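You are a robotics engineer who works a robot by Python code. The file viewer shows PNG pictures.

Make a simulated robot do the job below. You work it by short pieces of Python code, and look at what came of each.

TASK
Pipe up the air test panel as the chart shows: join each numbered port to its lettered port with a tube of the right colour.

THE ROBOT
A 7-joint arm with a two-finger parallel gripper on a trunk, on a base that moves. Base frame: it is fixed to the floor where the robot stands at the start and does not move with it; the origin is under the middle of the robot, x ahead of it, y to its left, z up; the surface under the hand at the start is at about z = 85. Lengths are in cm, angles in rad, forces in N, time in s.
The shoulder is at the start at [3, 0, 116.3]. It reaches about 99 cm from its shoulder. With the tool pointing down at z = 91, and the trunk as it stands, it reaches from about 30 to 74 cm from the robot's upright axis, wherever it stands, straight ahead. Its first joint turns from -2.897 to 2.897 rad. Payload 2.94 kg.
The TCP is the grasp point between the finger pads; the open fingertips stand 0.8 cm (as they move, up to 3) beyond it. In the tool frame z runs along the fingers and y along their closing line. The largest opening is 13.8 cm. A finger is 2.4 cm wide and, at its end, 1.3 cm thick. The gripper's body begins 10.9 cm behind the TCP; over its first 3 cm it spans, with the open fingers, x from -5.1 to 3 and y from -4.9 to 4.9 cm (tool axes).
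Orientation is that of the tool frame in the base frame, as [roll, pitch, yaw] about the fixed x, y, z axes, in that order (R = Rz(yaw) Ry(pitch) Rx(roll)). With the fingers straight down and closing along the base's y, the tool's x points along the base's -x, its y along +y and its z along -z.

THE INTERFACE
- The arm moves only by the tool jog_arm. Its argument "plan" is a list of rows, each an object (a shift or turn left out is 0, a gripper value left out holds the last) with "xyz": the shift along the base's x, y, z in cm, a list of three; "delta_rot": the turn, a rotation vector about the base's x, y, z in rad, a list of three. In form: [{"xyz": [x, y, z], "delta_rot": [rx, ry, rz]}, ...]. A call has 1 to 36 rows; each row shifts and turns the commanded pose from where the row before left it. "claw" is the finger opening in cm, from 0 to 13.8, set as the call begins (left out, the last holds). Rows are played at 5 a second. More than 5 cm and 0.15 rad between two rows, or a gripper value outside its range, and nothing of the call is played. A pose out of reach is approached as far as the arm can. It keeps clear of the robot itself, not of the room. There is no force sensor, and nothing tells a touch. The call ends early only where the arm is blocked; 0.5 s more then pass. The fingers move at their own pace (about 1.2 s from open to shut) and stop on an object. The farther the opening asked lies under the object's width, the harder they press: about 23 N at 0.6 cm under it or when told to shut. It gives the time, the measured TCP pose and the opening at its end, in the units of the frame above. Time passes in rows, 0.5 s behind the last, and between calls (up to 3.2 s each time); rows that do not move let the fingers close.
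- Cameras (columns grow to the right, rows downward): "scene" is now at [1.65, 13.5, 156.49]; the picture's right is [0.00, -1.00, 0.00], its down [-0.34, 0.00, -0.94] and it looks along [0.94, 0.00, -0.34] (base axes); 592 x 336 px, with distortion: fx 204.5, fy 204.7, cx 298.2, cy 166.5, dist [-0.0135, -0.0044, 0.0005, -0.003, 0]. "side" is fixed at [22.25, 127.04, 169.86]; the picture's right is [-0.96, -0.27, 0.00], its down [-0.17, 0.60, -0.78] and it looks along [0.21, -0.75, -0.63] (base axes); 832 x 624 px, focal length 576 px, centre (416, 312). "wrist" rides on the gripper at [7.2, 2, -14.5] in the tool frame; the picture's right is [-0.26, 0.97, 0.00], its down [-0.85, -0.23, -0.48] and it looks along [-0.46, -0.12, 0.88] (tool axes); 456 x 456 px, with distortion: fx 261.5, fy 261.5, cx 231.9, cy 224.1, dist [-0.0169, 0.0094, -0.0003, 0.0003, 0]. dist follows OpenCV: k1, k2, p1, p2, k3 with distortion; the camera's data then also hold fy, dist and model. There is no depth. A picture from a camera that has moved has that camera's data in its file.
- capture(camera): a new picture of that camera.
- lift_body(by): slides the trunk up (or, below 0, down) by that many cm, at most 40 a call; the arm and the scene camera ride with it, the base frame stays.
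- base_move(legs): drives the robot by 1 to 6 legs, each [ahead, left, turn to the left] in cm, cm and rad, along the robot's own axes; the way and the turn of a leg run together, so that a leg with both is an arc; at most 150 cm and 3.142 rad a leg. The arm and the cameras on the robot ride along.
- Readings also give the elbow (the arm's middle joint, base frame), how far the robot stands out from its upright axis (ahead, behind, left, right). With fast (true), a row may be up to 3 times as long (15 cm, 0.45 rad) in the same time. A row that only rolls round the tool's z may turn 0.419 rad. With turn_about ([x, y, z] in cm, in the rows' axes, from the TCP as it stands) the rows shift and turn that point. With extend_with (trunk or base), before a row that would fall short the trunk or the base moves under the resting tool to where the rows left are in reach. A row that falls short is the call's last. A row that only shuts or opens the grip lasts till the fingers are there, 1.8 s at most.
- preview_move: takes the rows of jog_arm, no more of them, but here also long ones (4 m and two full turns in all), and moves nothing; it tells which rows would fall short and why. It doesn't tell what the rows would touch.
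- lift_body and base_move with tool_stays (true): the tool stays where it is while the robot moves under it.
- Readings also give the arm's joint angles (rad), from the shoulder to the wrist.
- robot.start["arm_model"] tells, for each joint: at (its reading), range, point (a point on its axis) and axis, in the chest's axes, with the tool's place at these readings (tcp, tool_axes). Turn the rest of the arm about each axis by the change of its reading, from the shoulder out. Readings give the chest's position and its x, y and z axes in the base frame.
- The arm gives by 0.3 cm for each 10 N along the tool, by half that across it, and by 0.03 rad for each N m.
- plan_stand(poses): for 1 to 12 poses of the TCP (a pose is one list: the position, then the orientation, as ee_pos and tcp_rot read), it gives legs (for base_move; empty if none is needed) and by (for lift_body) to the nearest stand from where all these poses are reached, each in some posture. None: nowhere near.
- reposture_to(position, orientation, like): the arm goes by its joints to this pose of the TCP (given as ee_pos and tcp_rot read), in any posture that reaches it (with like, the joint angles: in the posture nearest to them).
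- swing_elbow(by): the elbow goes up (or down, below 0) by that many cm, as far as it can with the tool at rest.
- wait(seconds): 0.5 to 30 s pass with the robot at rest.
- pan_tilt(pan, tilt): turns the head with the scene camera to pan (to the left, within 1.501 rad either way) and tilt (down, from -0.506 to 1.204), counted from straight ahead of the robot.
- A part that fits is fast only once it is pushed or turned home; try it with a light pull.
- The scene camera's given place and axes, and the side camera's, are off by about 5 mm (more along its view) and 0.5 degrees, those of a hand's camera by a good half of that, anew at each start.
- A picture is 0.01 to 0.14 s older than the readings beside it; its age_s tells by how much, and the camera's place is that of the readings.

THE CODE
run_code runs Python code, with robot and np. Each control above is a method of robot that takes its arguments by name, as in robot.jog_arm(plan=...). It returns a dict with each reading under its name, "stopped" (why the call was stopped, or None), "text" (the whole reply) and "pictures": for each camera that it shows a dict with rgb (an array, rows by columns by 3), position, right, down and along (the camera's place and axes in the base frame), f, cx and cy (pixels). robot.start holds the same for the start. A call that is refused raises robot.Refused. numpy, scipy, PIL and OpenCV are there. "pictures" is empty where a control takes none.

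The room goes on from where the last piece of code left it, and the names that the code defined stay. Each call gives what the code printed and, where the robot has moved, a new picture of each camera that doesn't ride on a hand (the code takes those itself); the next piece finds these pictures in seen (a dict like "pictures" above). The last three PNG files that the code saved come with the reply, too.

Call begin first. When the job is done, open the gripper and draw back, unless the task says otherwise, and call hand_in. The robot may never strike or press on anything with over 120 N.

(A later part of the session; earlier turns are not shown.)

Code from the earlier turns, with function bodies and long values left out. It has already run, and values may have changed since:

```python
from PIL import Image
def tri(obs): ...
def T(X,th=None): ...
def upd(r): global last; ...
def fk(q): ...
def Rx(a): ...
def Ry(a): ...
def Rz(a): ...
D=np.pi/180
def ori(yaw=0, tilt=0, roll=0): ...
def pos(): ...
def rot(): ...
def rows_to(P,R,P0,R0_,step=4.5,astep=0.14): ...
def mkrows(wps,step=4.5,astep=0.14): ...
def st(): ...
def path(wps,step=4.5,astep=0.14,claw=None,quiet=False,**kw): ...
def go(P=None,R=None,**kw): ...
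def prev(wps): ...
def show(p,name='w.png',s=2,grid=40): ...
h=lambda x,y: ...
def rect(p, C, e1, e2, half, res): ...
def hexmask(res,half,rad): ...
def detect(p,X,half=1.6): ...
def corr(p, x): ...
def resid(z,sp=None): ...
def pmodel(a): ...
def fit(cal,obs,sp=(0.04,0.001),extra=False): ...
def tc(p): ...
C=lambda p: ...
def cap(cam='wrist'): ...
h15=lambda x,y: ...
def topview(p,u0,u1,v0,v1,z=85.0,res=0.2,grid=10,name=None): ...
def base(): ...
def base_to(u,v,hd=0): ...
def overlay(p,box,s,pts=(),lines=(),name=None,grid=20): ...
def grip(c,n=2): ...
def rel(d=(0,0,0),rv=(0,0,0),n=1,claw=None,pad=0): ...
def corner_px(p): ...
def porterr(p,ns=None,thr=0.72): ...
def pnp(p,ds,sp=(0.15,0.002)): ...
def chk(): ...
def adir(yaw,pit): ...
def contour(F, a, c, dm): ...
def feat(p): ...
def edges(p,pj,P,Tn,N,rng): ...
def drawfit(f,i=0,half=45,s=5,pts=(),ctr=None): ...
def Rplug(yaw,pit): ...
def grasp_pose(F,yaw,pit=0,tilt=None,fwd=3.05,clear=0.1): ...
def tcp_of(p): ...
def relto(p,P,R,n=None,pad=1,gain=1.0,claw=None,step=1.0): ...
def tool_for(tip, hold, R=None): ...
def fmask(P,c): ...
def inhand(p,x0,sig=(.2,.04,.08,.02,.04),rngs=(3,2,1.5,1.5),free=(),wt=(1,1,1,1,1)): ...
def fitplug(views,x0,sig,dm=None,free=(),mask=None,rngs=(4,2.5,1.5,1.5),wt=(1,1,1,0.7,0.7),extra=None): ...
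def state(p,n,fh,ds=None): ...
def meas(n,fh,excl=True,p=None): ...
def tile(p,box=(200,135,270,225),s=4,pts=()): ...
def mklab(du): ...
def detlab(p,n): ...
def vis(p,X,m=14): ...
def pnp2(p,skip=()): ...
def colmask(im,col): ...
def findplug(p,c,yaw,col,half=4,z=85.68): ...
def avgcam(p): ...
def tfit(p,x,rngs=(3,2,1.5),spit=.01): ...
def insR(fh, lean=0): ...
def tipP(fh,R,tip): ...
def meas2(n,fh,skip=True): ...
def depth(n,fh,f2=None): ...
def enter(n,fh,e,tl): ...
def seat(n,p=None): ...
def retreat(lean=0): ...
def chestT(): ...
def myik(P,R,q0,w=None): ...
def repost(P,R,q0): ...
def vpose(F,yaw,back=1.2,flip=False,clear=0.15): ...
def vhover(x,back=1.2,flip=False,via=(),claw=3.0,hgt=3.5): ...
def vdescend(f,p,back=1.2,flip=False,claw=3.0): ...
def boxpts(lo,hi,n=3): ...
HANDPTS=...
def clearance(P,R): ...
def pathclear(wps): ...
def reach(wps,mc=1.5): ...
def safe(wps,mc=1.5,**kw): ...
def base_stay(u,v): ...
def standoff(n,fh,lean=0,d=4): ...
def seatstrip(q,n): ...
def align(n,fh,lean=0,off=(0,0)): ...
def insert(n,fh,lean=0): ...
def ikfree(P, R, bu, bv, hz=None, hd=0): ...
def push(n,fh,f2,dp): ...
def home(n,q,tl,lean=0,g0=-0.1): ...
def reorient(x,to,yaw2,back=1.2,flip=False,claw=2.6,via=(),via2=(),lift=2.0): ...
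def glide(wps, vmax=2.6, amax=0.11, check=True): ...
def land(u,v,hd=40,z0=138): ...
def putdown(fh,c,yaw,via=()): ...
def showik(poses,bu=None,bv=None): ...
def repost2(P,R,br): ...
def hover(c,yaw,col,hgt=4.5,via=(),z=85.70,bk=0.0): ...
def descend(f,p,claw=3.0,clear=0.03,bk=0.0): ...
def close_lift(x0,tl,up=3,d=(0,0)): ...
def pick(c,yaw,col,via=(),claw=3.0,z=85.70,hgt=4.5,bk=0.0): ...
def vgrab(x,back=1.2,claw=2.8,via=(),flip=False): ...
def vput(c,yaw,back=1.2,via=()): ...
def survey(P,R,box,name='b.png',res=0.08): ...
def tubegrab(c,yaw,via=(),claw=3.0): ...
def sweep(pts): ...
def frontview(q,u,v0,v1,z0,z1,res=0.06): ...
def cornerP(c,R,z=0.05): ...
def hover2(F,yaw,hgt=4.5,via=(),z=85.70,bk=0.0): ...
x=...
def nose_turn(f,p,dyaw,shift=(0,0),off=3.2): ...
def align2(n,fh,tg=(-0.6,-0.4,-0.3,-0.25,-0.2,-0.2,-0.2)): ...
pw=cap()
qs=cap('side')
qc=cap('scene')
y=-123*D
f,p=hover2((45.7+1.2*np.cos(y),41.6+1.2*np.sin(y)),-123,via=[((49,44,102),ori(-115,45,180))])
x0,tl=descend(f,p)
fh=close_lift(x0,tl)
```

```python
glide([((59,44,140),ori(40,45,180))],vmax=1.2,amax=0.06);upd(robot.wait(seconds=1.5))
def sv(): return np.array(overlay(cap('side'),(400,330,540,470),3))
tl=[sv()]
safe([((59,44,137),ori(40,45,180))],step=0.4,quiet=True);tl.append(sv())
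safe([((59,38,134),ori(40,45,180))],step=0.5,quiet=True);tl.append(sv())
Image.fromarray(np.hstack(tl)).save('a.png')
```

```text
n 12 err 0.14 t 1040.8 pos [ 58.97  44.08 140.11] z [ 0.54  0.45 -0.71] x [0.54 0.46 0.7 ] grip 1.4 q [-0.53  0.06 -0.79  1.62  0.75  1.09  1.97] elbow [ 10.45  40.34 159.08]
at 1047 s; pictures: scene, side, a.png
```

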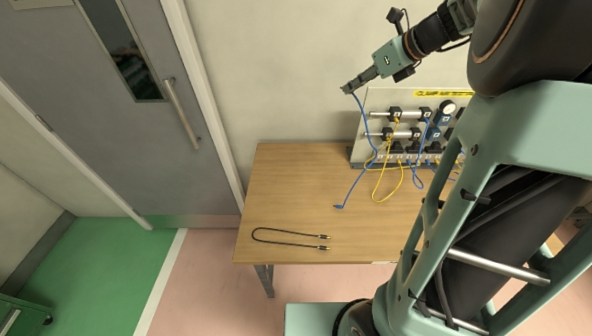

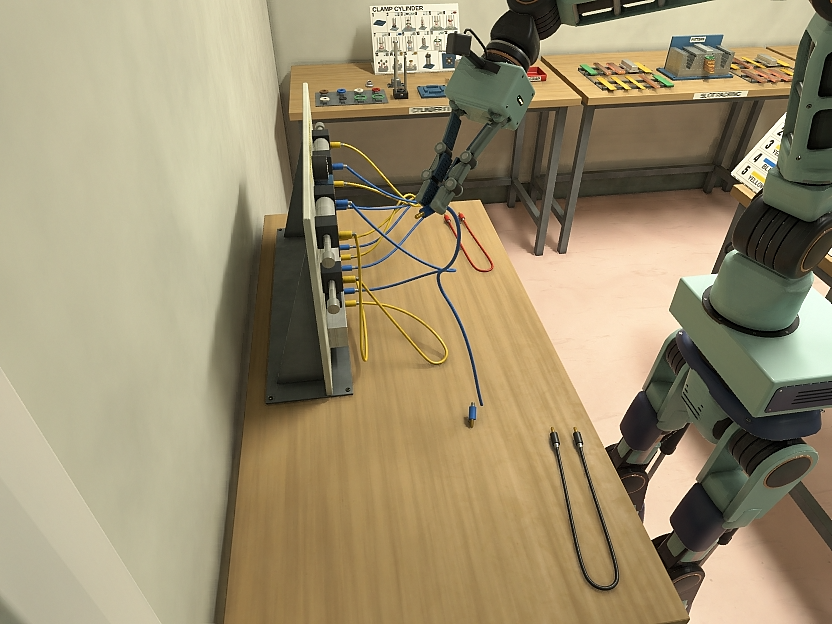

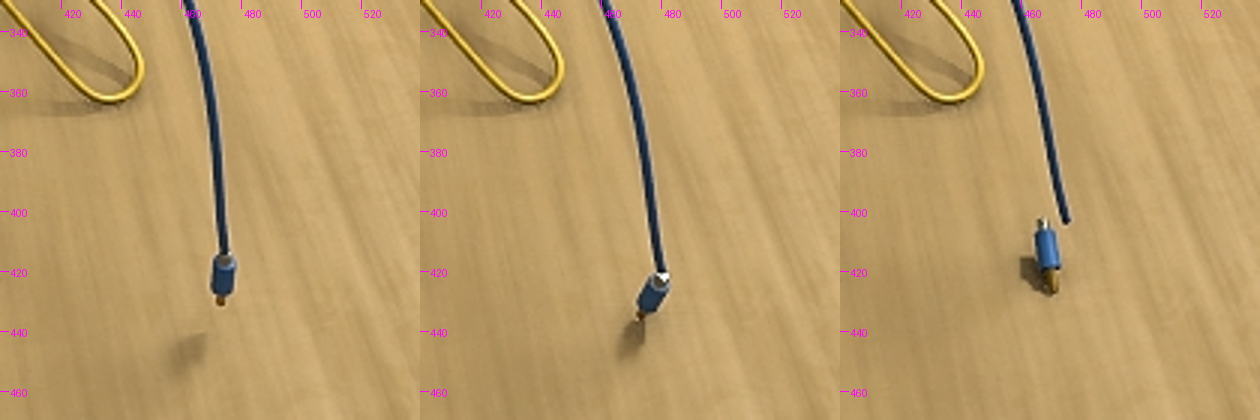

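```python
tl=[]
for k in range(3):
    upd(robot.wait(seconds=0.7));tl.append(np.array(overlay(cap('side'),(440,370,520,450),5)))
Image.fromarray(np.hstack(tl)).save('a.png')
```

```text
at 1053 s; pictures: scene, side, a.png
```

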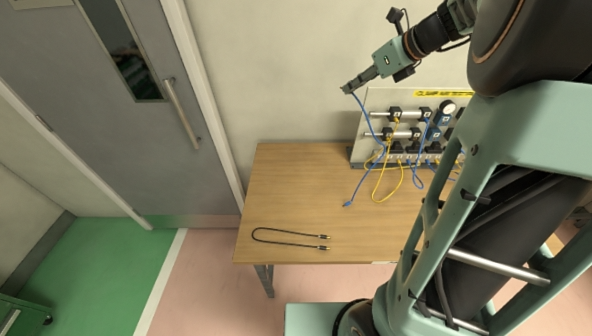

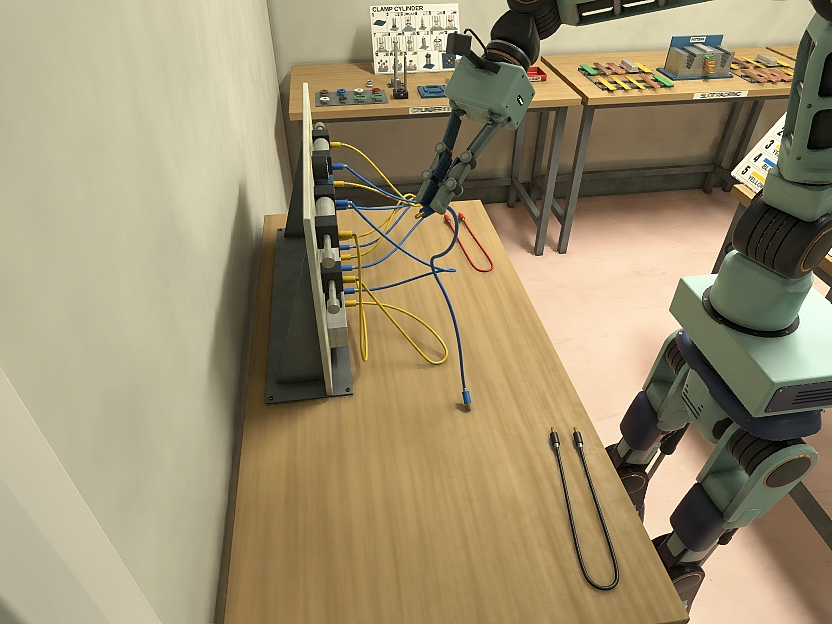

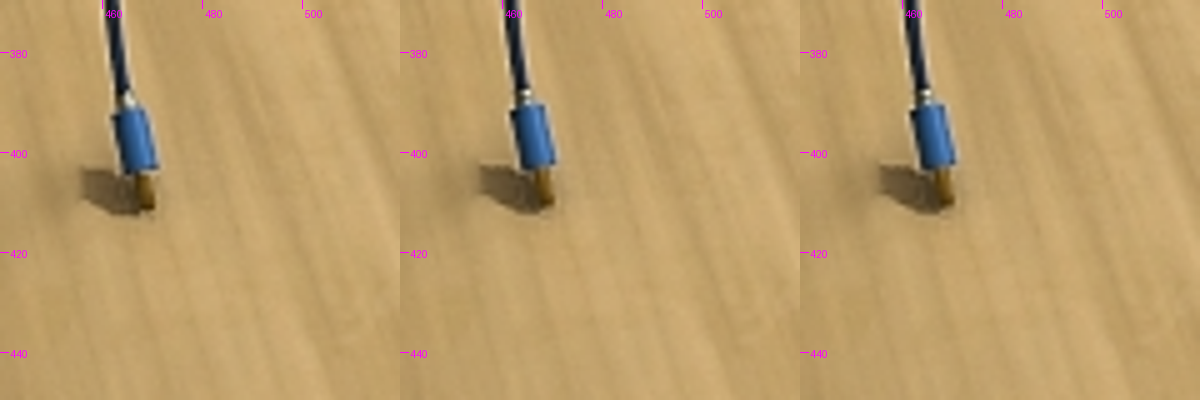

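```python
safe([((59,33,128),ori(35,45,180)),((59,28,120),ori(22,45,180))],step=0.7,astep=0.05,quiet=True)
for bv in (40,48):
    print(bv);showik([((59,20,112),insR(fh,15)),standoff('2',fh,15,6),standoff('2',fh,15,-1.5),standoff('2',fh,25,6),standoff('2',fh,25,-1.5)],bu=2,bv=bv)
```

```text
40
[ 59.  20. 112.] [0.41 0.31 0.   2.2  2.6  0.23 0.07] [-0.54 -0.23 -3.07] 0.0
[62. 12. 93.] [ 0.56  0.87  0.    1.95  2.69  0.53 -0.17] [-0.45 -0.53  2.97] 0.0
[69. 12. 93.] [ 0.48  0.96  0.    1.7   2.67  0.38 -0.07] [-0.47 -0.38  3.07] 0.0
[62. 12. 93.] [ 0.49  0.89  0.    1.99  3.02  0.63 -0.54] [-0.12 -0.63  2.61] 0.0
[69. 12. 93.] [ 0.42  0.97  0.    1.75  3.1   0.46 -0.56] [-0.04 -0.46  2.59] 0.0
48
[ 59.  20. 112.] [0.59 0.39 0.   2.07 2.02 0.27 0.52] [-1.12 -0.27 -2.62] 0.0
[62. 12. 93.] [0.7  0.93 0.   1.77 2.36 0.47 0.06] [-0.78 -0.47 -3.09] 0.0
[69. 12. 93.] [0.61 1.03 0.   1.53 2.24 0.34 0.27] [-0.9  -0.34 -2.87] 0.0
[62. 12. 93.] [ 0.64  0.94  0.    1.84  2.77  0.54 -0.41] [-0.37 -0.54  2.73] 0.0
[69. 12. 93.] [ 0.56  1.03  0.    1.6   2.8   0.38 -0.36] [-0.34 -0.38  2.78] 0.0
at 1059 s; pictures: scene, side
```

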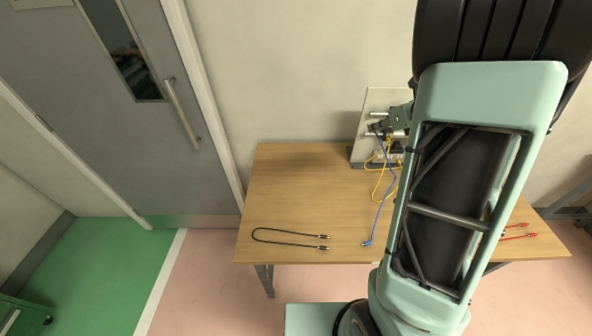

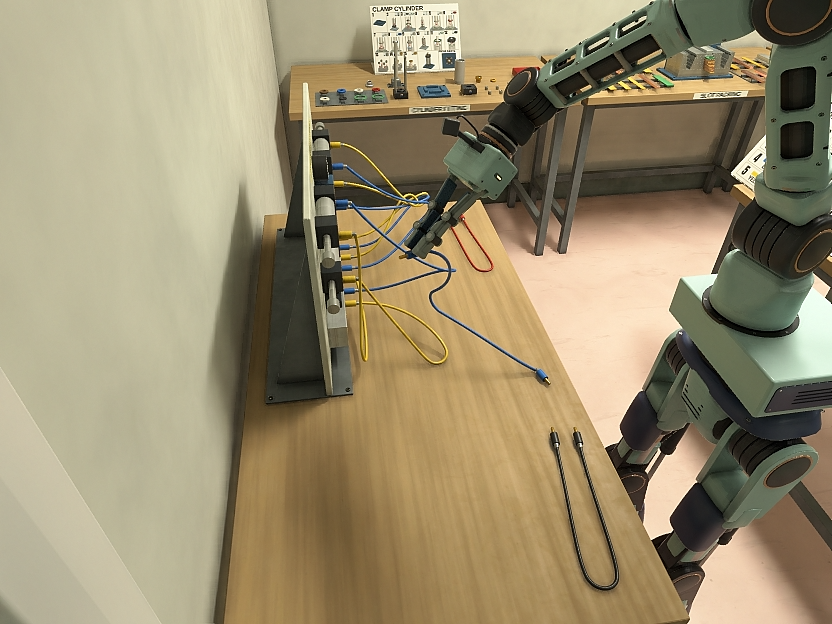

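```python
glide([((57,34,131),ori(30,45,180)),((58,40,140),ori(30,45,180))],vmax=1.2,amax=0.06)
glide([((64,42,140),ori(25,45,180))],vmax=0.8,amax=0.05);upd(robot.wait(seconds=2))
```

```text
n 26 err 0.16 t 1065.1 pos [ 58.03  40.   139.84] z [ 0.61  0.35 -0.71] x [0.61 0.35 0.71] grip 1.4 q [-0.52 -0.05 -0.75  1.71  0.6   0.94  2.15] elbow [  6.99  38.85 159.43]
n 14 err 0.34 t 1068.3 pos [ 63.66  41.94 139.98] z [ 0.64  0.3  -0.71] x [0.64 0.3  0.71] grip 1.4 q [-0.52  0.11 -0.74  1.57  0.66  0.9   2.25] elbow [ 11.95  41.54 158.89]
at 1070 s; pictures: scene, side
```

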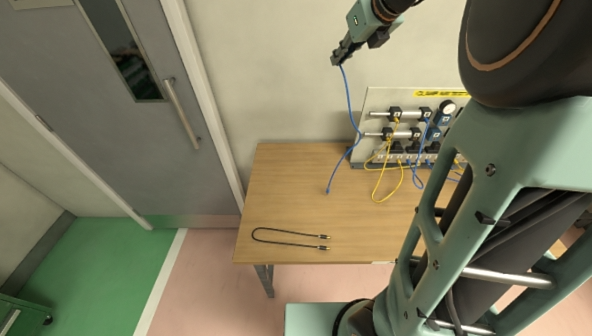

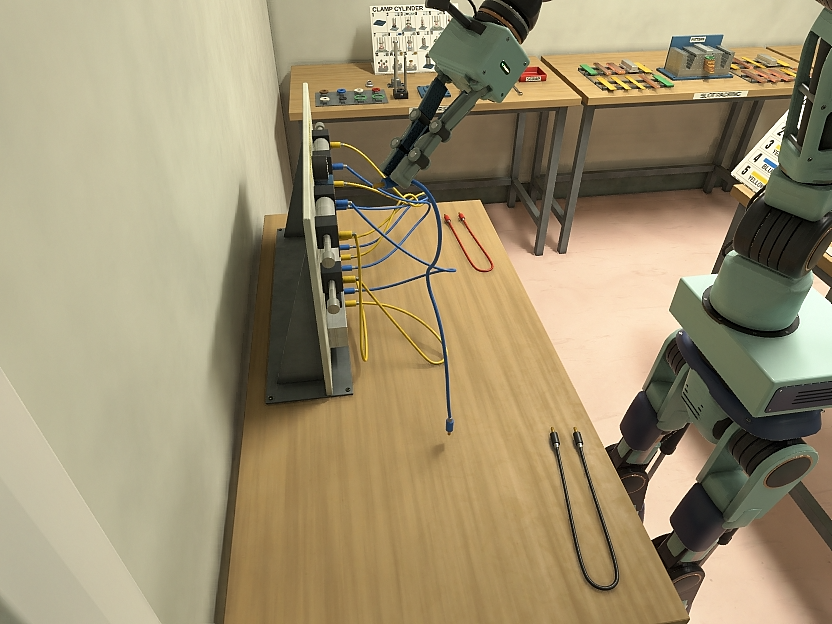

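```python
def oril(yaw,lean,tilt=45): return Rz(yaw*D)@Rx(-lean*D)@ori(0,tilt,180)
w=[((64,42,137),oril(25,20)),((62,38,132),oril(20,25)),((60,32,124),oril(10,25)),((59,24,114),oril(0,25)),standoff('2',fh,25,6)]
showik(w)
print(reach(w))
```

```text
[ 64.  42. 137.] [0.01 0.01 0.   1.77 0.18 0.52 2.43] [-2.96 -0.52 -0.71] 0.0
[ 62.  38. 132.] [ 0.03 -0.03  0.    1.98 -0.04  0.31  2.61] [ 3.1  -0.31 -0.53] 0.0
[ 60.  32. 124.] [ 0.1   0.03  0.    2.17 -0.9   0.12 -2.75] [ 2.24 -0.12  0.39] 0.0
[ 59.  24. 114.] [ 0.23  0.24  0.    2.25 -2.61  0.26 -0.99] [ 0.53 -0.26  2.15] 0.0
[62. 12. 93.] [ 0.49  0.89  0.    1.99  3.01  0.63 -0.53] [-0.13 -0.63  2.61] 0.0
True
at 1070 s; pictures: scene, side
```

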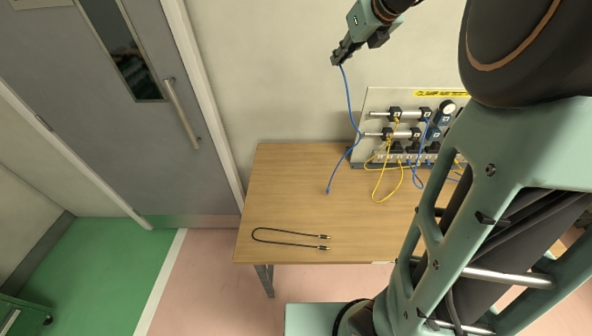

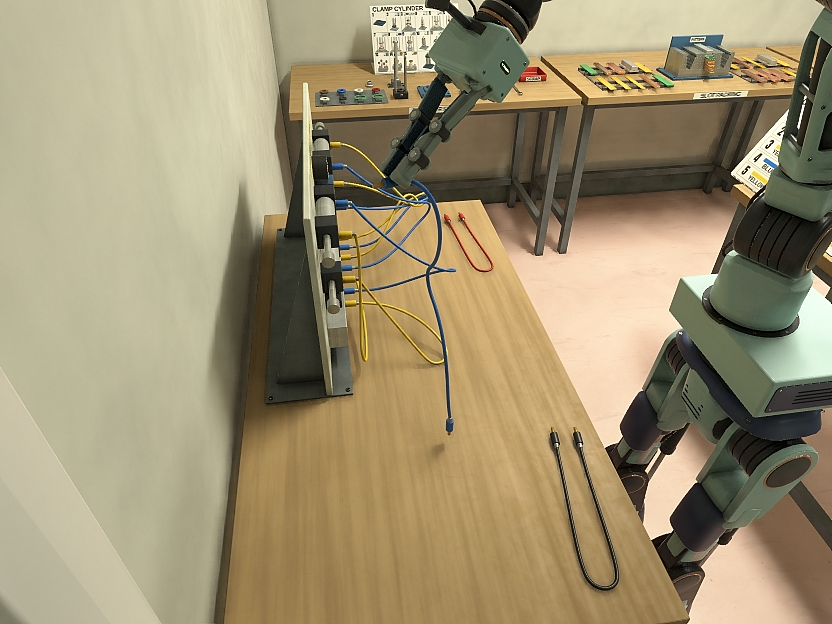

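```python
def sv(): return np.array(overlay(cap('side'),(340,170,560,470),2))
glide([((64,42,140),oril(25,22))],vmax=1,amax=0.04);upd(robot.wait(seconds=2));tl=[sv()]
safe([((64,42,136),oril(24,24))],step=0.4,quiet=True);upd(robot.wait(seconds=0.5));tl.append(sv())
safe([((62,39,131),oril(18,28))],step=0.4,quiet=True);upd(robot.wait(seconds=0.5));tl.append(sv());st()
Image.fromarray(np.hstack(tl)).save('a.png')
```

```text
n 16 err 0.30 t 1074.0 pos [ 64.28  42.09 140.08] z [ 0.75  0.06 -0.66] x [0.53 0.54 0.65] grip 1.4 q [-0.67  0.01 -0.67  1.7   0.12  0.59  2.48] elbow [  8.87  40.24 159.4 ]
t 1085.1 pos [ 61.95  39.11 130.97] z [ 0.78 -0.1  -0.62] x [0.57 0.54 0.62] grip 1.4 q [-1.68  0.18 -1.76  2.03  0.3   0.26  2.37] elbow [  7.73  46.58 158.69]
at 1085 s; pictures: scene, side, a.png
```

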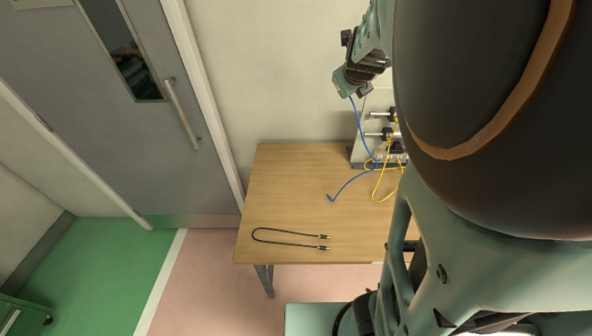

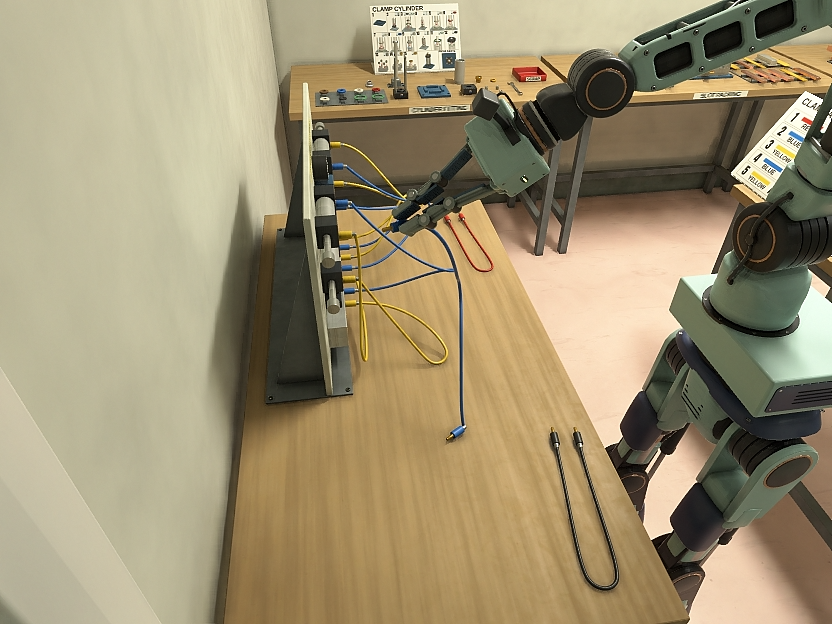

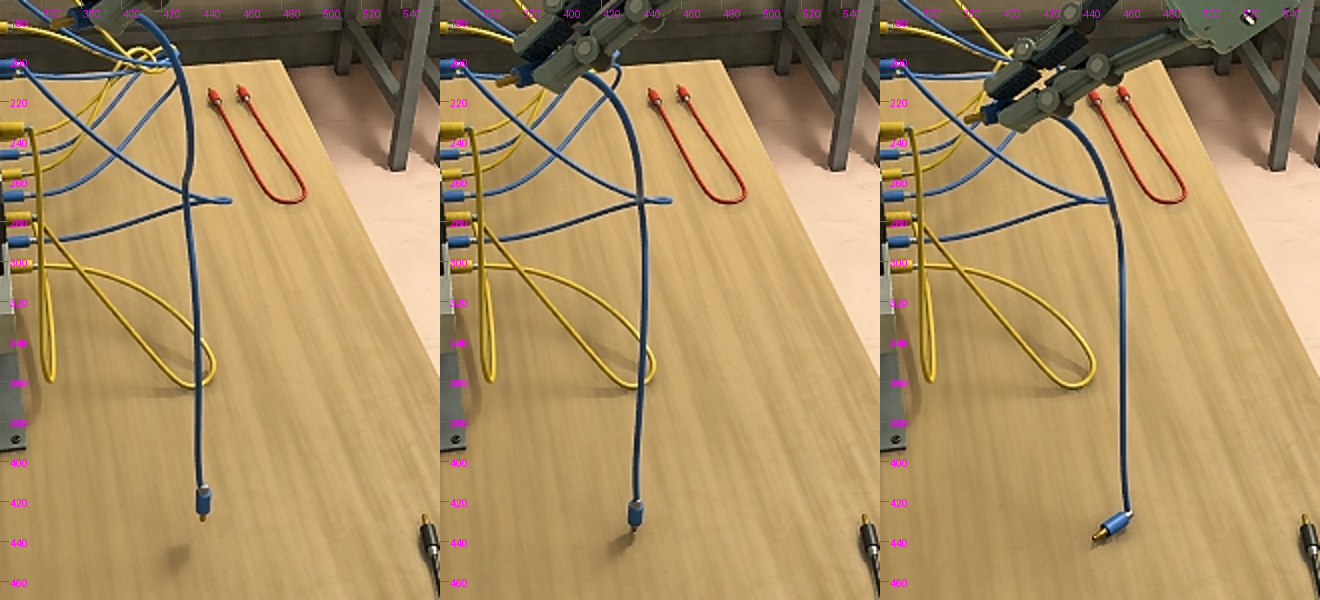

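```python
safe([((60,36,124),oril(5,32))],step=0.5,astep=0.04,quiet=True);st();tl=[sv()]
showik([((60,36,124),oril(5,32)),((60,30,116),oril(0,30))])
Image.fromarray(np.hstack(tl)).save('a.png')
```

```text
t 1090.5 pos [ 60.03  35.89 123.86] z [ 0.74 -0.31 -0.6 ] x [0.67 0.43 0.6 ] grip 1.4 q [-1.45  0.42 -1.55  2.19  0.35  0.08  2.59] elbow [ 10.21  54.75 156.27]
[ 60.  36. 124.] [-0.12  0.06  0.    2.17 -1.45  0.41 -2.1 ] [ 1.7  -0.41  1.04] 0.0
[ 60.  30. 116.] [ 0.02  0.22  0.    2.24 -2.03  0.39 -1.48] [ 1.11 -0.39  1.66] 0.0
at 1091 s; pictures: scene, side, a.png
```

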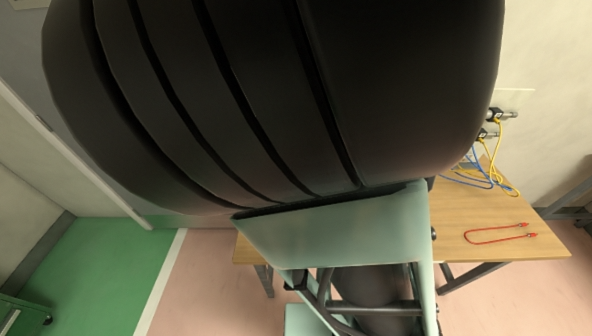

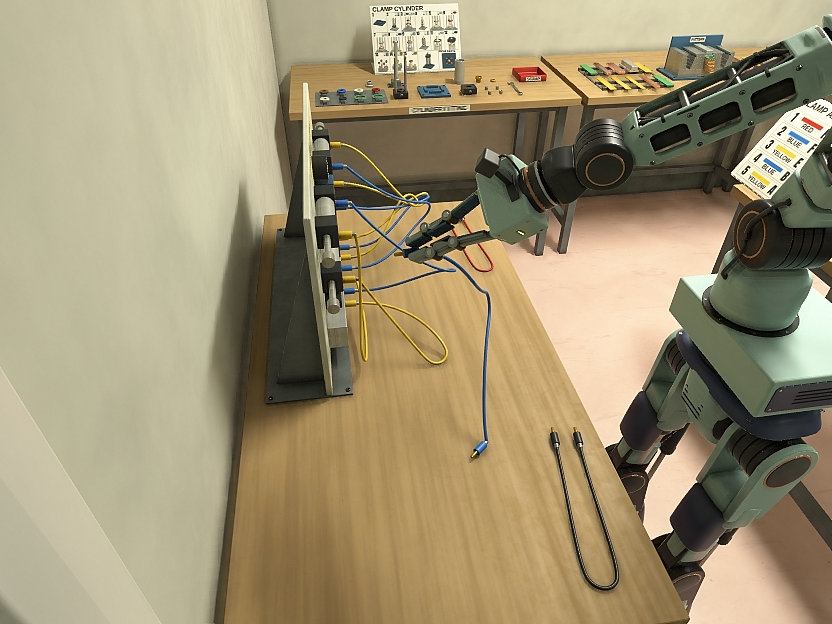

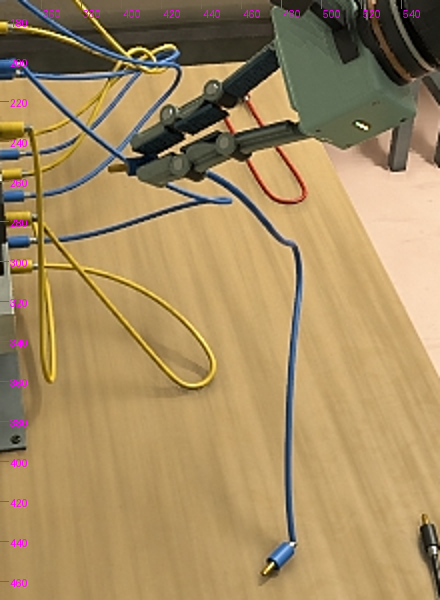

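```python
repost2(np.array([60,31,117.]),oril(0,28),'B')
Rl=insR(fh,22)
showik([((60,20,106),Rl),standoff('2',fh,22,6),standoff('2',fh,22,-1.5)])
safe([((60,21,108),Rl)],step=1.0,astep=0.05,quiet=True);st()
upd(robot.wait(seconds=0.5));pw=cap();show(pw,'w.png',2)
```

```text
None t 1094.8 pos [ 59.97  30.96 116.96] z [ 0.71 -0.33 -0.62] x [0.7  0.33 0.63] grip 1.4 q [ 0.01  0.19 -0.    2.24  1.21 -0.36  1.59] elbow [ 15.32  39.96 157.96]
[ 60.  20. 106.] [ 0.35  0.48  0.    2.21 -3.14  0.42 -0.51] [ 0.   -0.42  2.63] 0.0
[62. 12. 93.] [ 0.51  0.88  0.    1.98  2.92  0.59 -0.43] [-0.22 -0.59  2.71] 0.0
[69. 12. 93.] [ 0.44  0.97  0.    1.73  2.98  0.43 -0.42] [-0.16 -0.43  2.72] 0.0
t 1098.2 pos [ 59.97  21.12 108.05] z [ 0.71 -0.26 -0.65] x [0.7  0.26 0.67] grip 1.4 q [ 0.56  0.43  0.26  2.23  0.27 -0.39  2.32] elbow [ 21.11  31.35 154.62]
at 1099 s; pictures: scene, side, w.png
```

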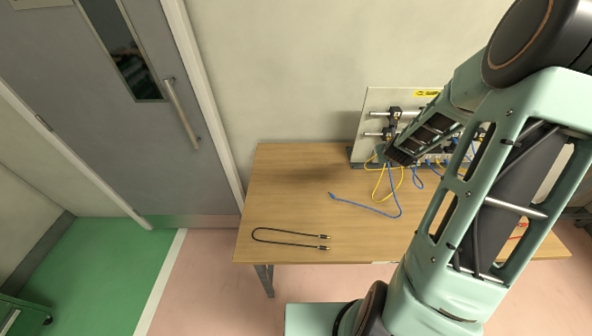

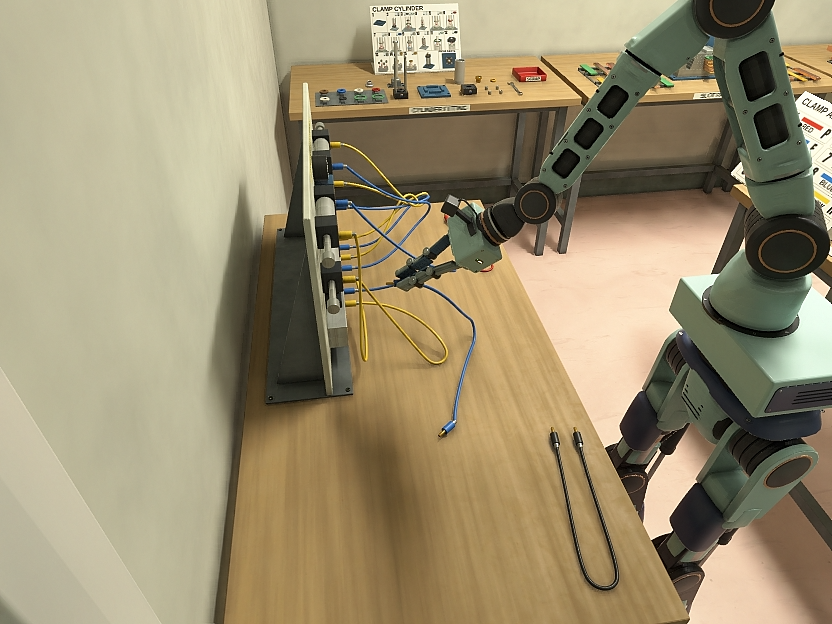

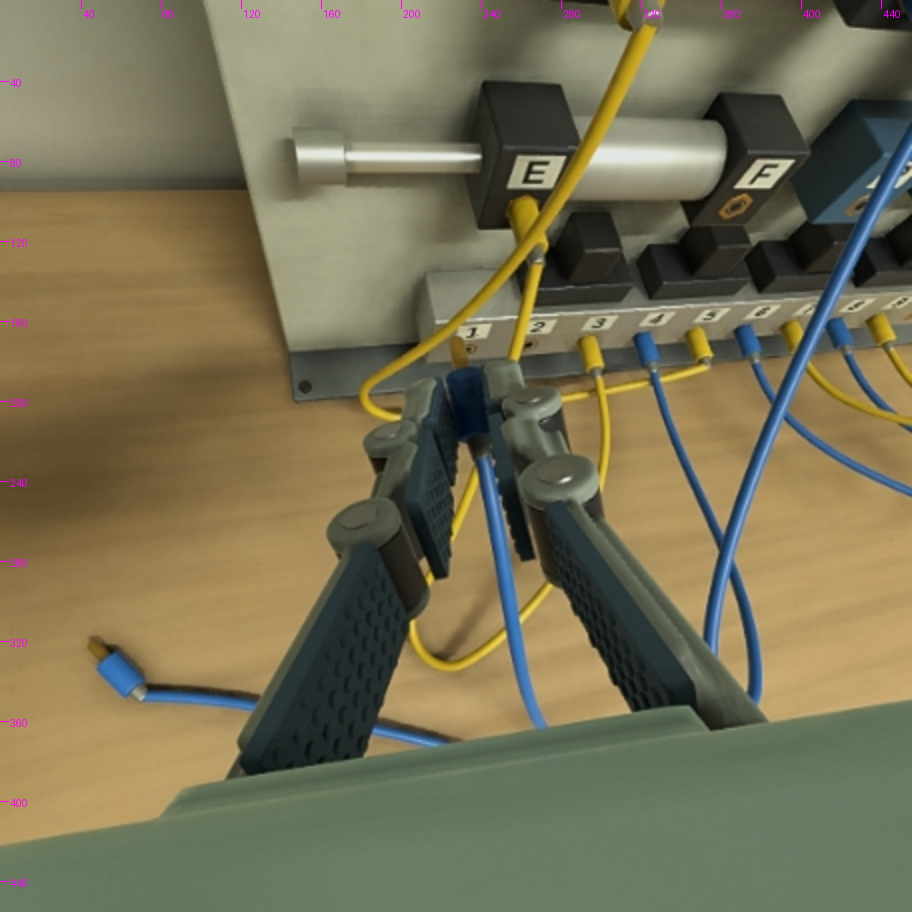

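```python
Rl=insR(fh,20);P,R=standoff('2',fh,20,5)
safe([((60,14.5,103),Rl),((62,12.3,96),Rl),(P+[0,0,0.8],R)],step=1.0,astep=0.05,quiet=True);st()
upd(robot.wait(seconds=0.5));p=cap();show(p,'w.png',2);print(pnp2(p,('2',))[1:])
```

```text
t 1103.2 pos [63.05 11.79 93.85] z [ 0.72 -0.25 -0.65] x [0.7  0.24 0.68] grip 1.4 q [ 0.78  0.91  0.31  1.95 -0.05 -0.52  2.37] elbow [ 27.75  19.68 142.91]
(['L2', 'L3', 'L4', 'L5', 'L6'], np.float64(0.02709372679641255))
at 1104 s; pictures: scene, side, w.png
```

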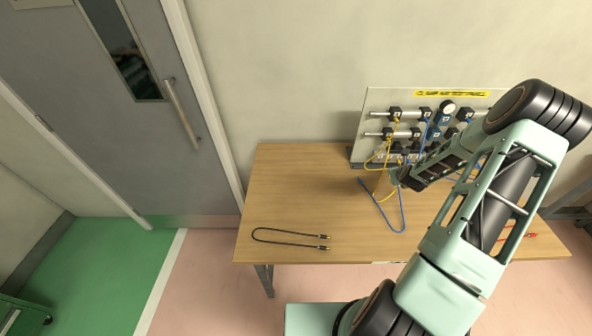

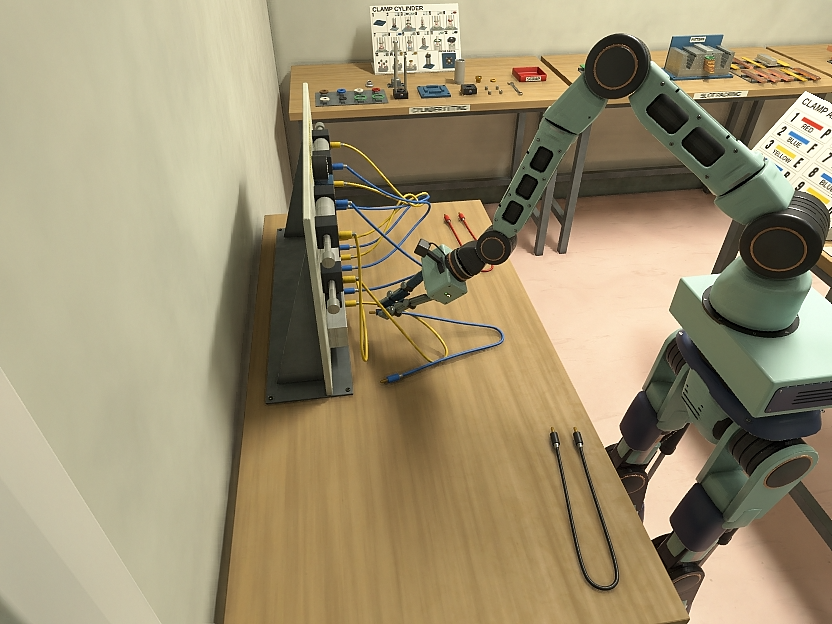

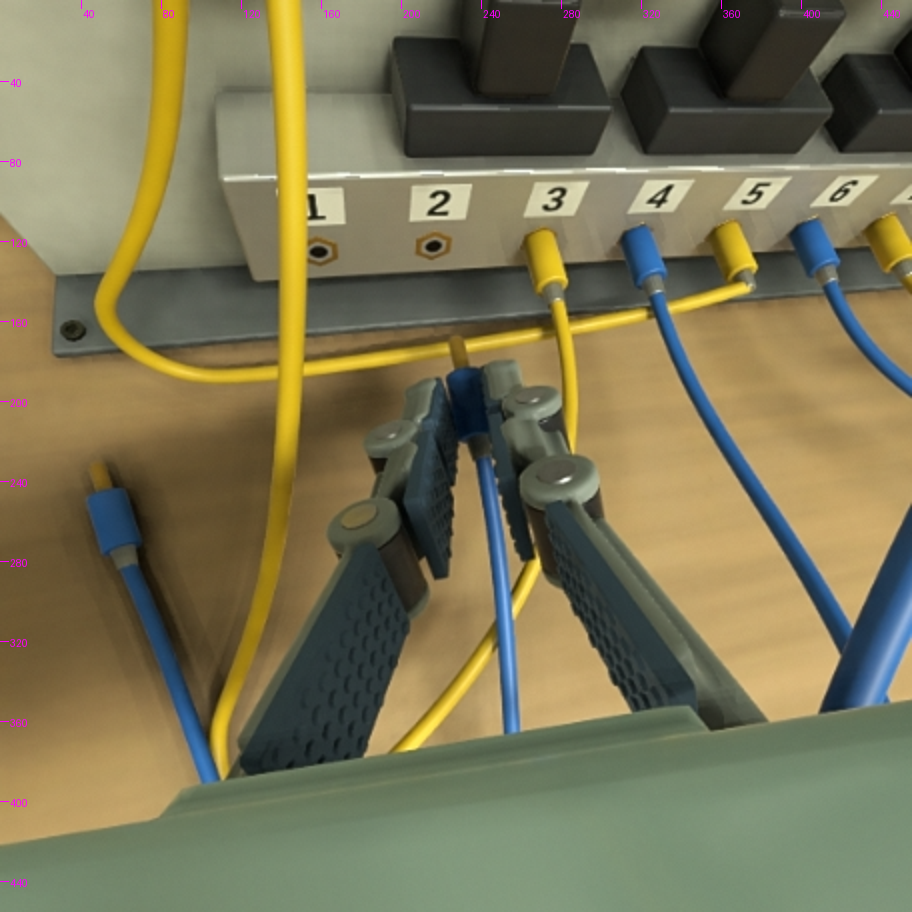

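```python
P2,R=standoff('2',fh,20,2.2)
safe([(P2+[0,0,0.8],R),(P2,R)],step=0.8,quiet=True,mc=0.5)
insert('2',fh,20)
show(cap(),'w.png',1.5)
```

```text
held [ 3.19 -0.05 -2.36] [1.87 0.62] 28.0
held [ 3.19 -0.06 -2.36] [1.71 0.6 ] 26.0
[-1.98  0.05  0.07] [-1.25  0.04  0.06] [-0.62 -0.05 -0.04] [-0.29 -0.04 -0.08] [-0.31 -0.05  0.04] [ 0.1 -0.1] 4 0.04
enter: depth 0.23 [ 0.24 -0.    0.03] [ 0.  -0.3] [-0.01 -0.   -0.  ] [0.28 0.05]
 push depth 0.67 lag 0.00 [0.68 0.02 0.06] slip -0.02
 push depth 0.96 lag 0.16 [0.97 0.   0.02] slip -0.01
 push depth 1.09 lag 0.43 [ 1.1  -0.02 -0.1 ] slip -0.01
 push depth 1.13 lag 0.70 [ 1.14 -0.02 -0.08] slip -0.00
 push depth 1.51 lag 0.59 [ 1.54 -0.03 -0.02] slip -0.03
 seat 0.015 28.0
 home -0.025 lag 0.74 1.42
 home -0.028 lag 0.87 1.42
 SEAT 2 0.006 28.0
at 1120 s; pictures: scene, side, a.png, w.png
```

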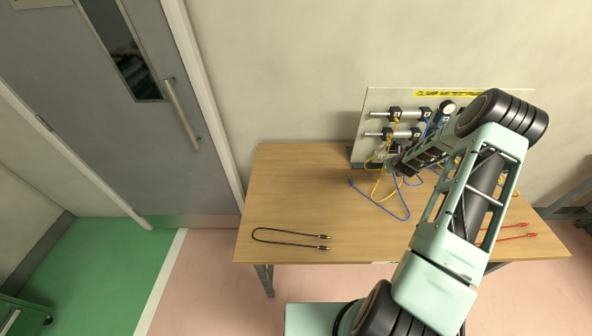

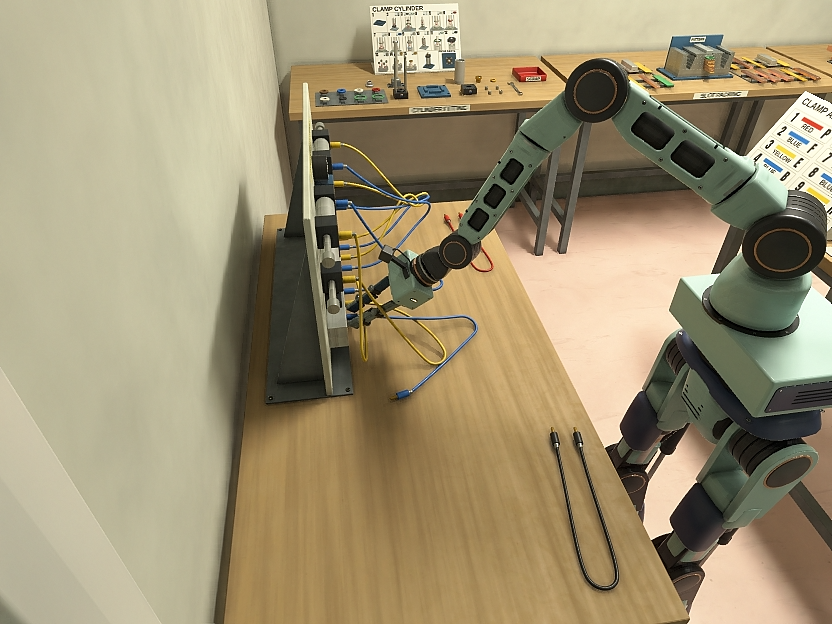

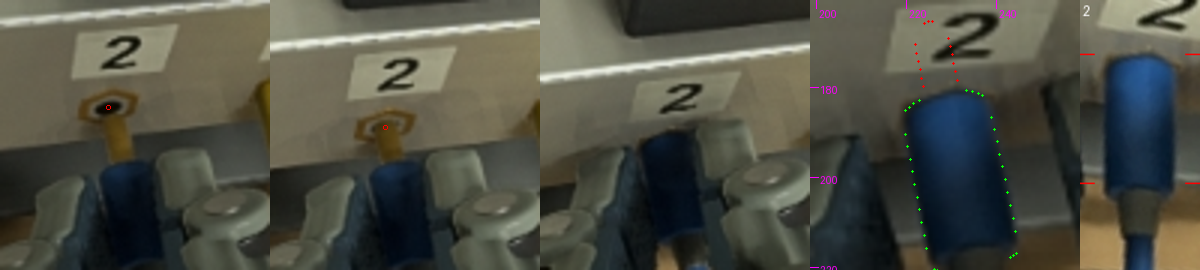

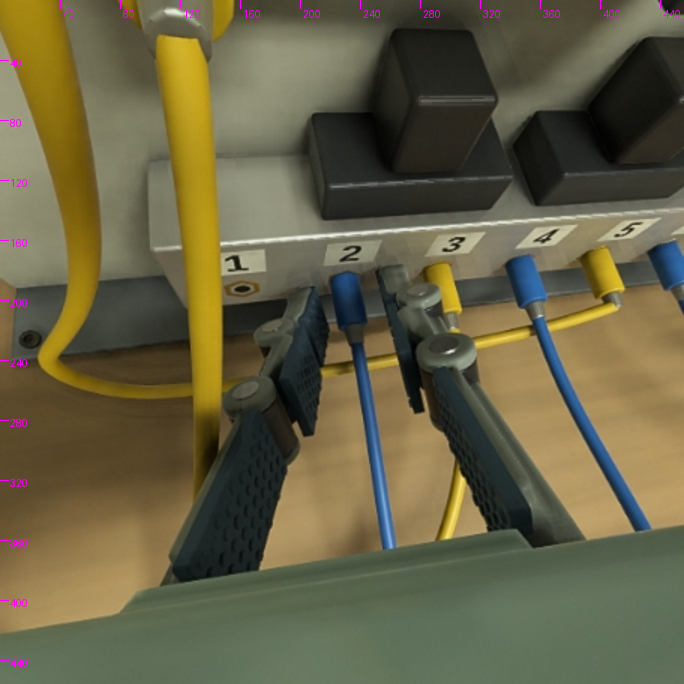

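```python
Rl=Rx(-20*D)
rel(Rl@np.array([-2,0,3]),n=3);rel(Rl@np.array([-4.5,0,5]),n=4)
safe([((60,18,107),rot()),((58,27,107),oril(5,20))],step=2,quiet=True);upd(robot.wait(seconds=1));st()
p=avgcam(cap());show(p,'w.png',1.5)
x=findplug(p,np.array([63,29.]),30*D,'b',half=6);print(x, x[3]/D)
f=tfit(p,x);print(f['F'],f['x'][3]/D,f['inl'])
for bv in (40,30,20,10):
    print(bv);showik([grasp_pose(f['F'],f['x'][3]),((58,25,104),oril(10,20)),((58,14,106),oril(0,50)),standoff('F',fh,55,5),standoff('F',fh,55,-1.5),standoff('F',fh,-45,5)],bu=2,bv=bv)
```

```text
err 0.41 0.005 t 1124.8 pos [ 58.01  26.77 107.34] z [ 0.73 -0.18 -0.66] x [0.68 0.3  0.67] grip 2.76 q [ 0.56  0.39  0.34  2.33  0.22 -0.42  2.37] elbow [ 19.89  32.28 155.33]
t 1125.8 pos [ 58.01  26.76 107.32] z [ 0.73 -0.18 -0.66] x [0.68 0.3  0.66] grip 2.76 q [ 0.56  0.39  0.34  2.33  0.22 -0.42  2.37] elbow [ 19.89  32.28 155.33]
Traceback (most recent call last):
  File "code148", line 5, in <module>
    x=findplug(p,np.array([63,29.]),30*D,'b',half=6);print(x, x[3]/D)
                                                              ~^^^
TypeError: 'NoneType' object is not subscriptable
at 1126 s; pictures: scene, side, w.png
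```

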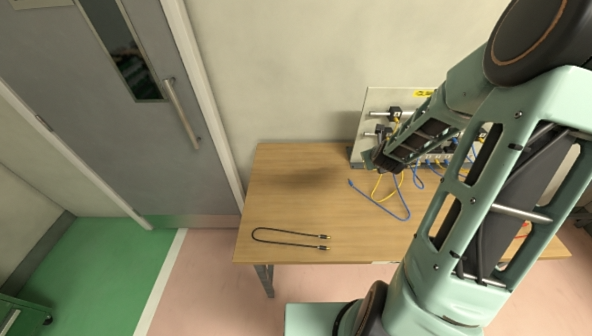

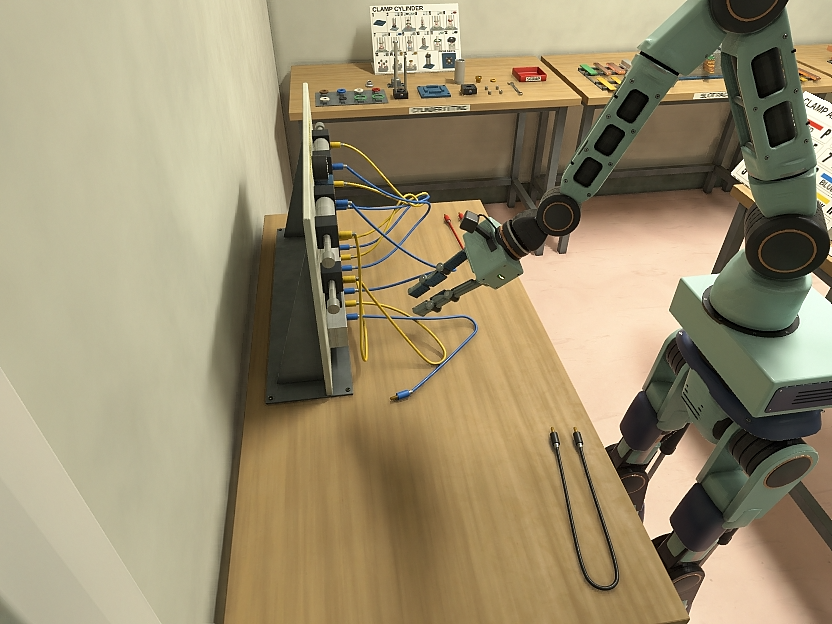

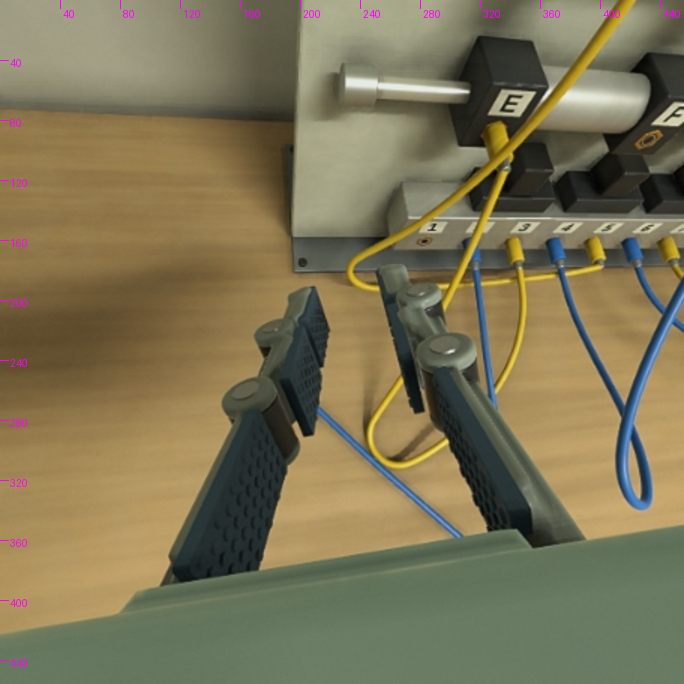

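```python
qs=cap('side');topview(qs,45,75,10,45,z=85.7,res=0.05,grid=5,name='b.png')
for bv in (40,30,20,10):
    print(bv);showik([grasp_pose((64,30,85.7),35*D),((58,25,104),oril(10,20)),((58,14,106),oril(0,50)),standoff('F',fh,55,5),standoff('F',fh,55,-1.5),standoff('F',fh,-45,5)],bu=2,bv=bv)
```

```text
40
[62. 28. 88.] [0.51 1.02 0.   1.8  1.68 0.69 0.46] [-1.46 -0.69 -2.68] 0.0
[ 58.  25. 104.] [ 0.35  0.48  0.    2.31  2.84  0.5  -0.34] [-0.3 -0.5  2.8] 0.0
[ 58.  14. 106.] [ 0.32  0.6   0.    2.28 -2.75  0.85 -1.15] [ 0.4  -0.85  1.99] 0.0
[ 63.   5. 105.] [ 0.46  0.75  0.    2.02 -2.87  0.8  -1.21] [ 0.27 -0.8   1.93] 0.0
[ 69.   5. 105.] [ 0.4   0.83  0.    1.8  -2.74  0.69 -1.31] [ 0.4  -0.69  1.83] 0.0
[ 63.   2. 106.] [0.93 1.11 0.   1.08 1.15 1.25 1.99] [-1.99 -1.25 -1.15] 0.0
30
[62. 28. 88.] [0.3  0.98 0.   1.94 2.02 0.67 0.28] [-1.13 -0.67 -2.86] 0.0
[ 58.  25. 104.] [ 0.06  0.45  0.    2.37 -3.    0.53 -0.54] [ 0.15 -0.53  2.61] 0.0
[ 58.  14. 106.] [ 0.04  0.58  0.    2.33 -2.44  0.92 -1.2 ] [ 0.7  -0.92  1.94] 0.0
[ 63.   5. 105.] [ 0.23  0.71  0.    2.14 -2.62  0.9  -1.26] [ 0.53 -0.9   1.88] 0.0
[ 69.   5. 105.] [ 0.2   0.79  0.    1.92 -2.51  0.79 -1.38] [ 0.63 -0.79  1.76] 0.0
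[ 63.   2. 106.] [0.82 0.91 0.   1.49 1.3  1.1  1.79] [-1.84 -1.1  -1.35] 0.0
20
[62. 28. 88.] [0.07 0.96 0.   2.01 2.33 0.66 0.18] [-0.81 -0.66 -2.97] 0.0
[ 58.  25. 104.] [-0.24  0.47  0.    2.34 -2.55  0.55 -0.72] [ 0.59 -0.55  2.42] 0.0
[ 58.  14. 106.] [-0.25  0.59  0.    2.3  -2.11  0.96 -1.28] [ 1.03 -0.96  1.86] 0.0
[ 63.   5. 105.] [-0.02  0.7   0.    2.17 -2.34  0.96 -1.32] [ 0.8  -0.96  1.83] 0.0
[ 69.   5. 105.] [-0.02  0.78  0.    1.95 -2.26  0.87 -1.45] [ 0.88 -0.87  1.69] 0.0
[ 63.   2. 106.] [0.69 0.78 0.   1.78 1.49 0.99 1.63] [-1.65 -0.99 -1.51] 0.0
10
[62. 28. 88.] [-0.18  0.97  0.    1.99  2.6   0.62  0.13] [-0.54 -0.62 -3.01] 0.0
[ 58.  25. 104.] [-0.5   0.52  0.    2.22 -2.13  0.57 -0.93] [ 1.01 -0.57  2.21] 0.0
[ 58.  14. 106.] [-0.51  0.63  0.    2.18 -1.8   0.99 -1.4 ] [ 1.34 -0.99  1.75] 0.0
[ 63.   5. 105.] [-0.28  0.71  0.    2.12 -2.05  1.   -1.4 ] [ 1.09 -1.    1.74] 0.0
[ 69.   5. 105.] [-0.24  0.8   0.    1.9  -2.    0.93 -1.54] [ 1.14 -0.93  1.6 ] 0.0
[ 63.   2. 106.] [0.51 0.69 0.   1.99 1.73 0.91 1.48] [-1.41 -0.91 -1.66] 0.0
at 1126 s; pictures: b.png
```

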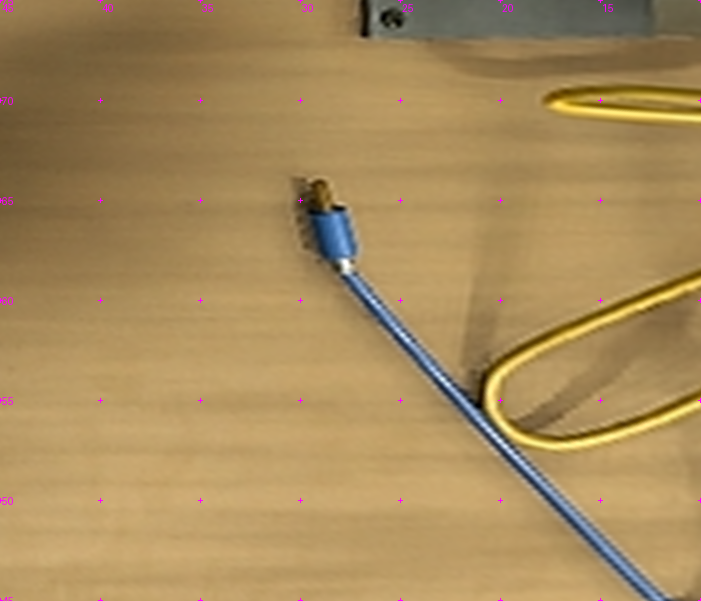

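```python
def curve3(pa,A,pb,Bp):
    Bp=np.array(Bp,float);t=np.linspace(0,1,20);Bd=np.vstack([a+t[:,None]*(b-a) for a,b in zip(Bp[:-1],Bp[1:])]);out=[]
    for uv in A:
        best=min((np.abs(tri([(pa,uv),(pb,w_)])[1][1]).sum(),i) for i,w_ in enumerate(Bd))
        out.append(np.r_[T(tri([(pa,uv),(pb,Bd[best[1]])])[0]),best[0]])
    return np.array(out)
c4=curve3(qs,[(370,224),(385,235.5),(399,246),(410,254),(420,261),(430,266)],pw,np.array([(905,140),(860,230),(800,350),(750,470),(722,570),(713,650)])/2);print(c4)
print(HANDPTS.shape,HANDPTS.min(0),HANDPTS.max(0))
```

```text
[[ 66.5    5.32 111.31   0.5 ]
 [ 63.72   6.91 109.31   0.3 ]
 [ 61.12   8.46 107.58   0.5 ]
 [ 59.03   9.36 106.05   0.4 ]
 [ 57.04   9.88 104.48   0.1 ]
 [ 55.07  10.79 103.64   0.7 ]]
(118, 3) [ -5.3  -5.5 -32. ] [ 10.2   5.5 -10.9]
at 1126 s; pictures: none, as the robot has not moved
```

```python
safe([((54,36,120),oril(15,20))],quiet=True)
base_stay(2,34)
repost2(np.array([55,34,118.]),ori(25,45,180),'A')
f,p=hover2((64.0,29.7),17,via=[((60,32,102),ori(20,45,180))])
```

```text
err 0.40 0.007 t 1128.7 pos [ 54.2   35.95 120.34] z [ 0.74 -0.05 -0.67] x [0.63 0.42 0.66] grip 2.76 q [ 1.74  0.43  1.84  2.38  1.48 -0.42  1.01] elbow [  5.71  25.98 156.48]
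base [ 2.13 33.97 -0.  ] None
t 1130.7 pos [ 54.18  36.   120.38] z [ 0.74 -0.05 -0.67] x [0.62 0.42 0.66] grip 2.76 q [ 1.59  0.33  1.87  2.38  1.49 -0.47  1.18] elbow [  8.12  23.16 157.66]
None t 1134.3 pos [ 55.05  34.08 118.02] z [ 0.64  0.29 -0.71] x [0.64 0.3  0.7 ] grip 2.76 q [0.3  0.07 0.07 2.27 1.28 0.47 1.38] elbow [ 10.97  32.19 158.96]
t 1137.3 pos [61.   28.75 92.45] z [ 0.68  0.21 -0.7 ] x [0.67 0.21 0.71] grip 5.51 q [ 0.16  0.83 -0.13  2.12  2.38  0.69  0.29] elbow [ 33.66  28.45 145.  ]
plug [64.14 30.06 85.7 ] 15.8 28.0
at 1137 s; pictures: scene, side, a.png
```

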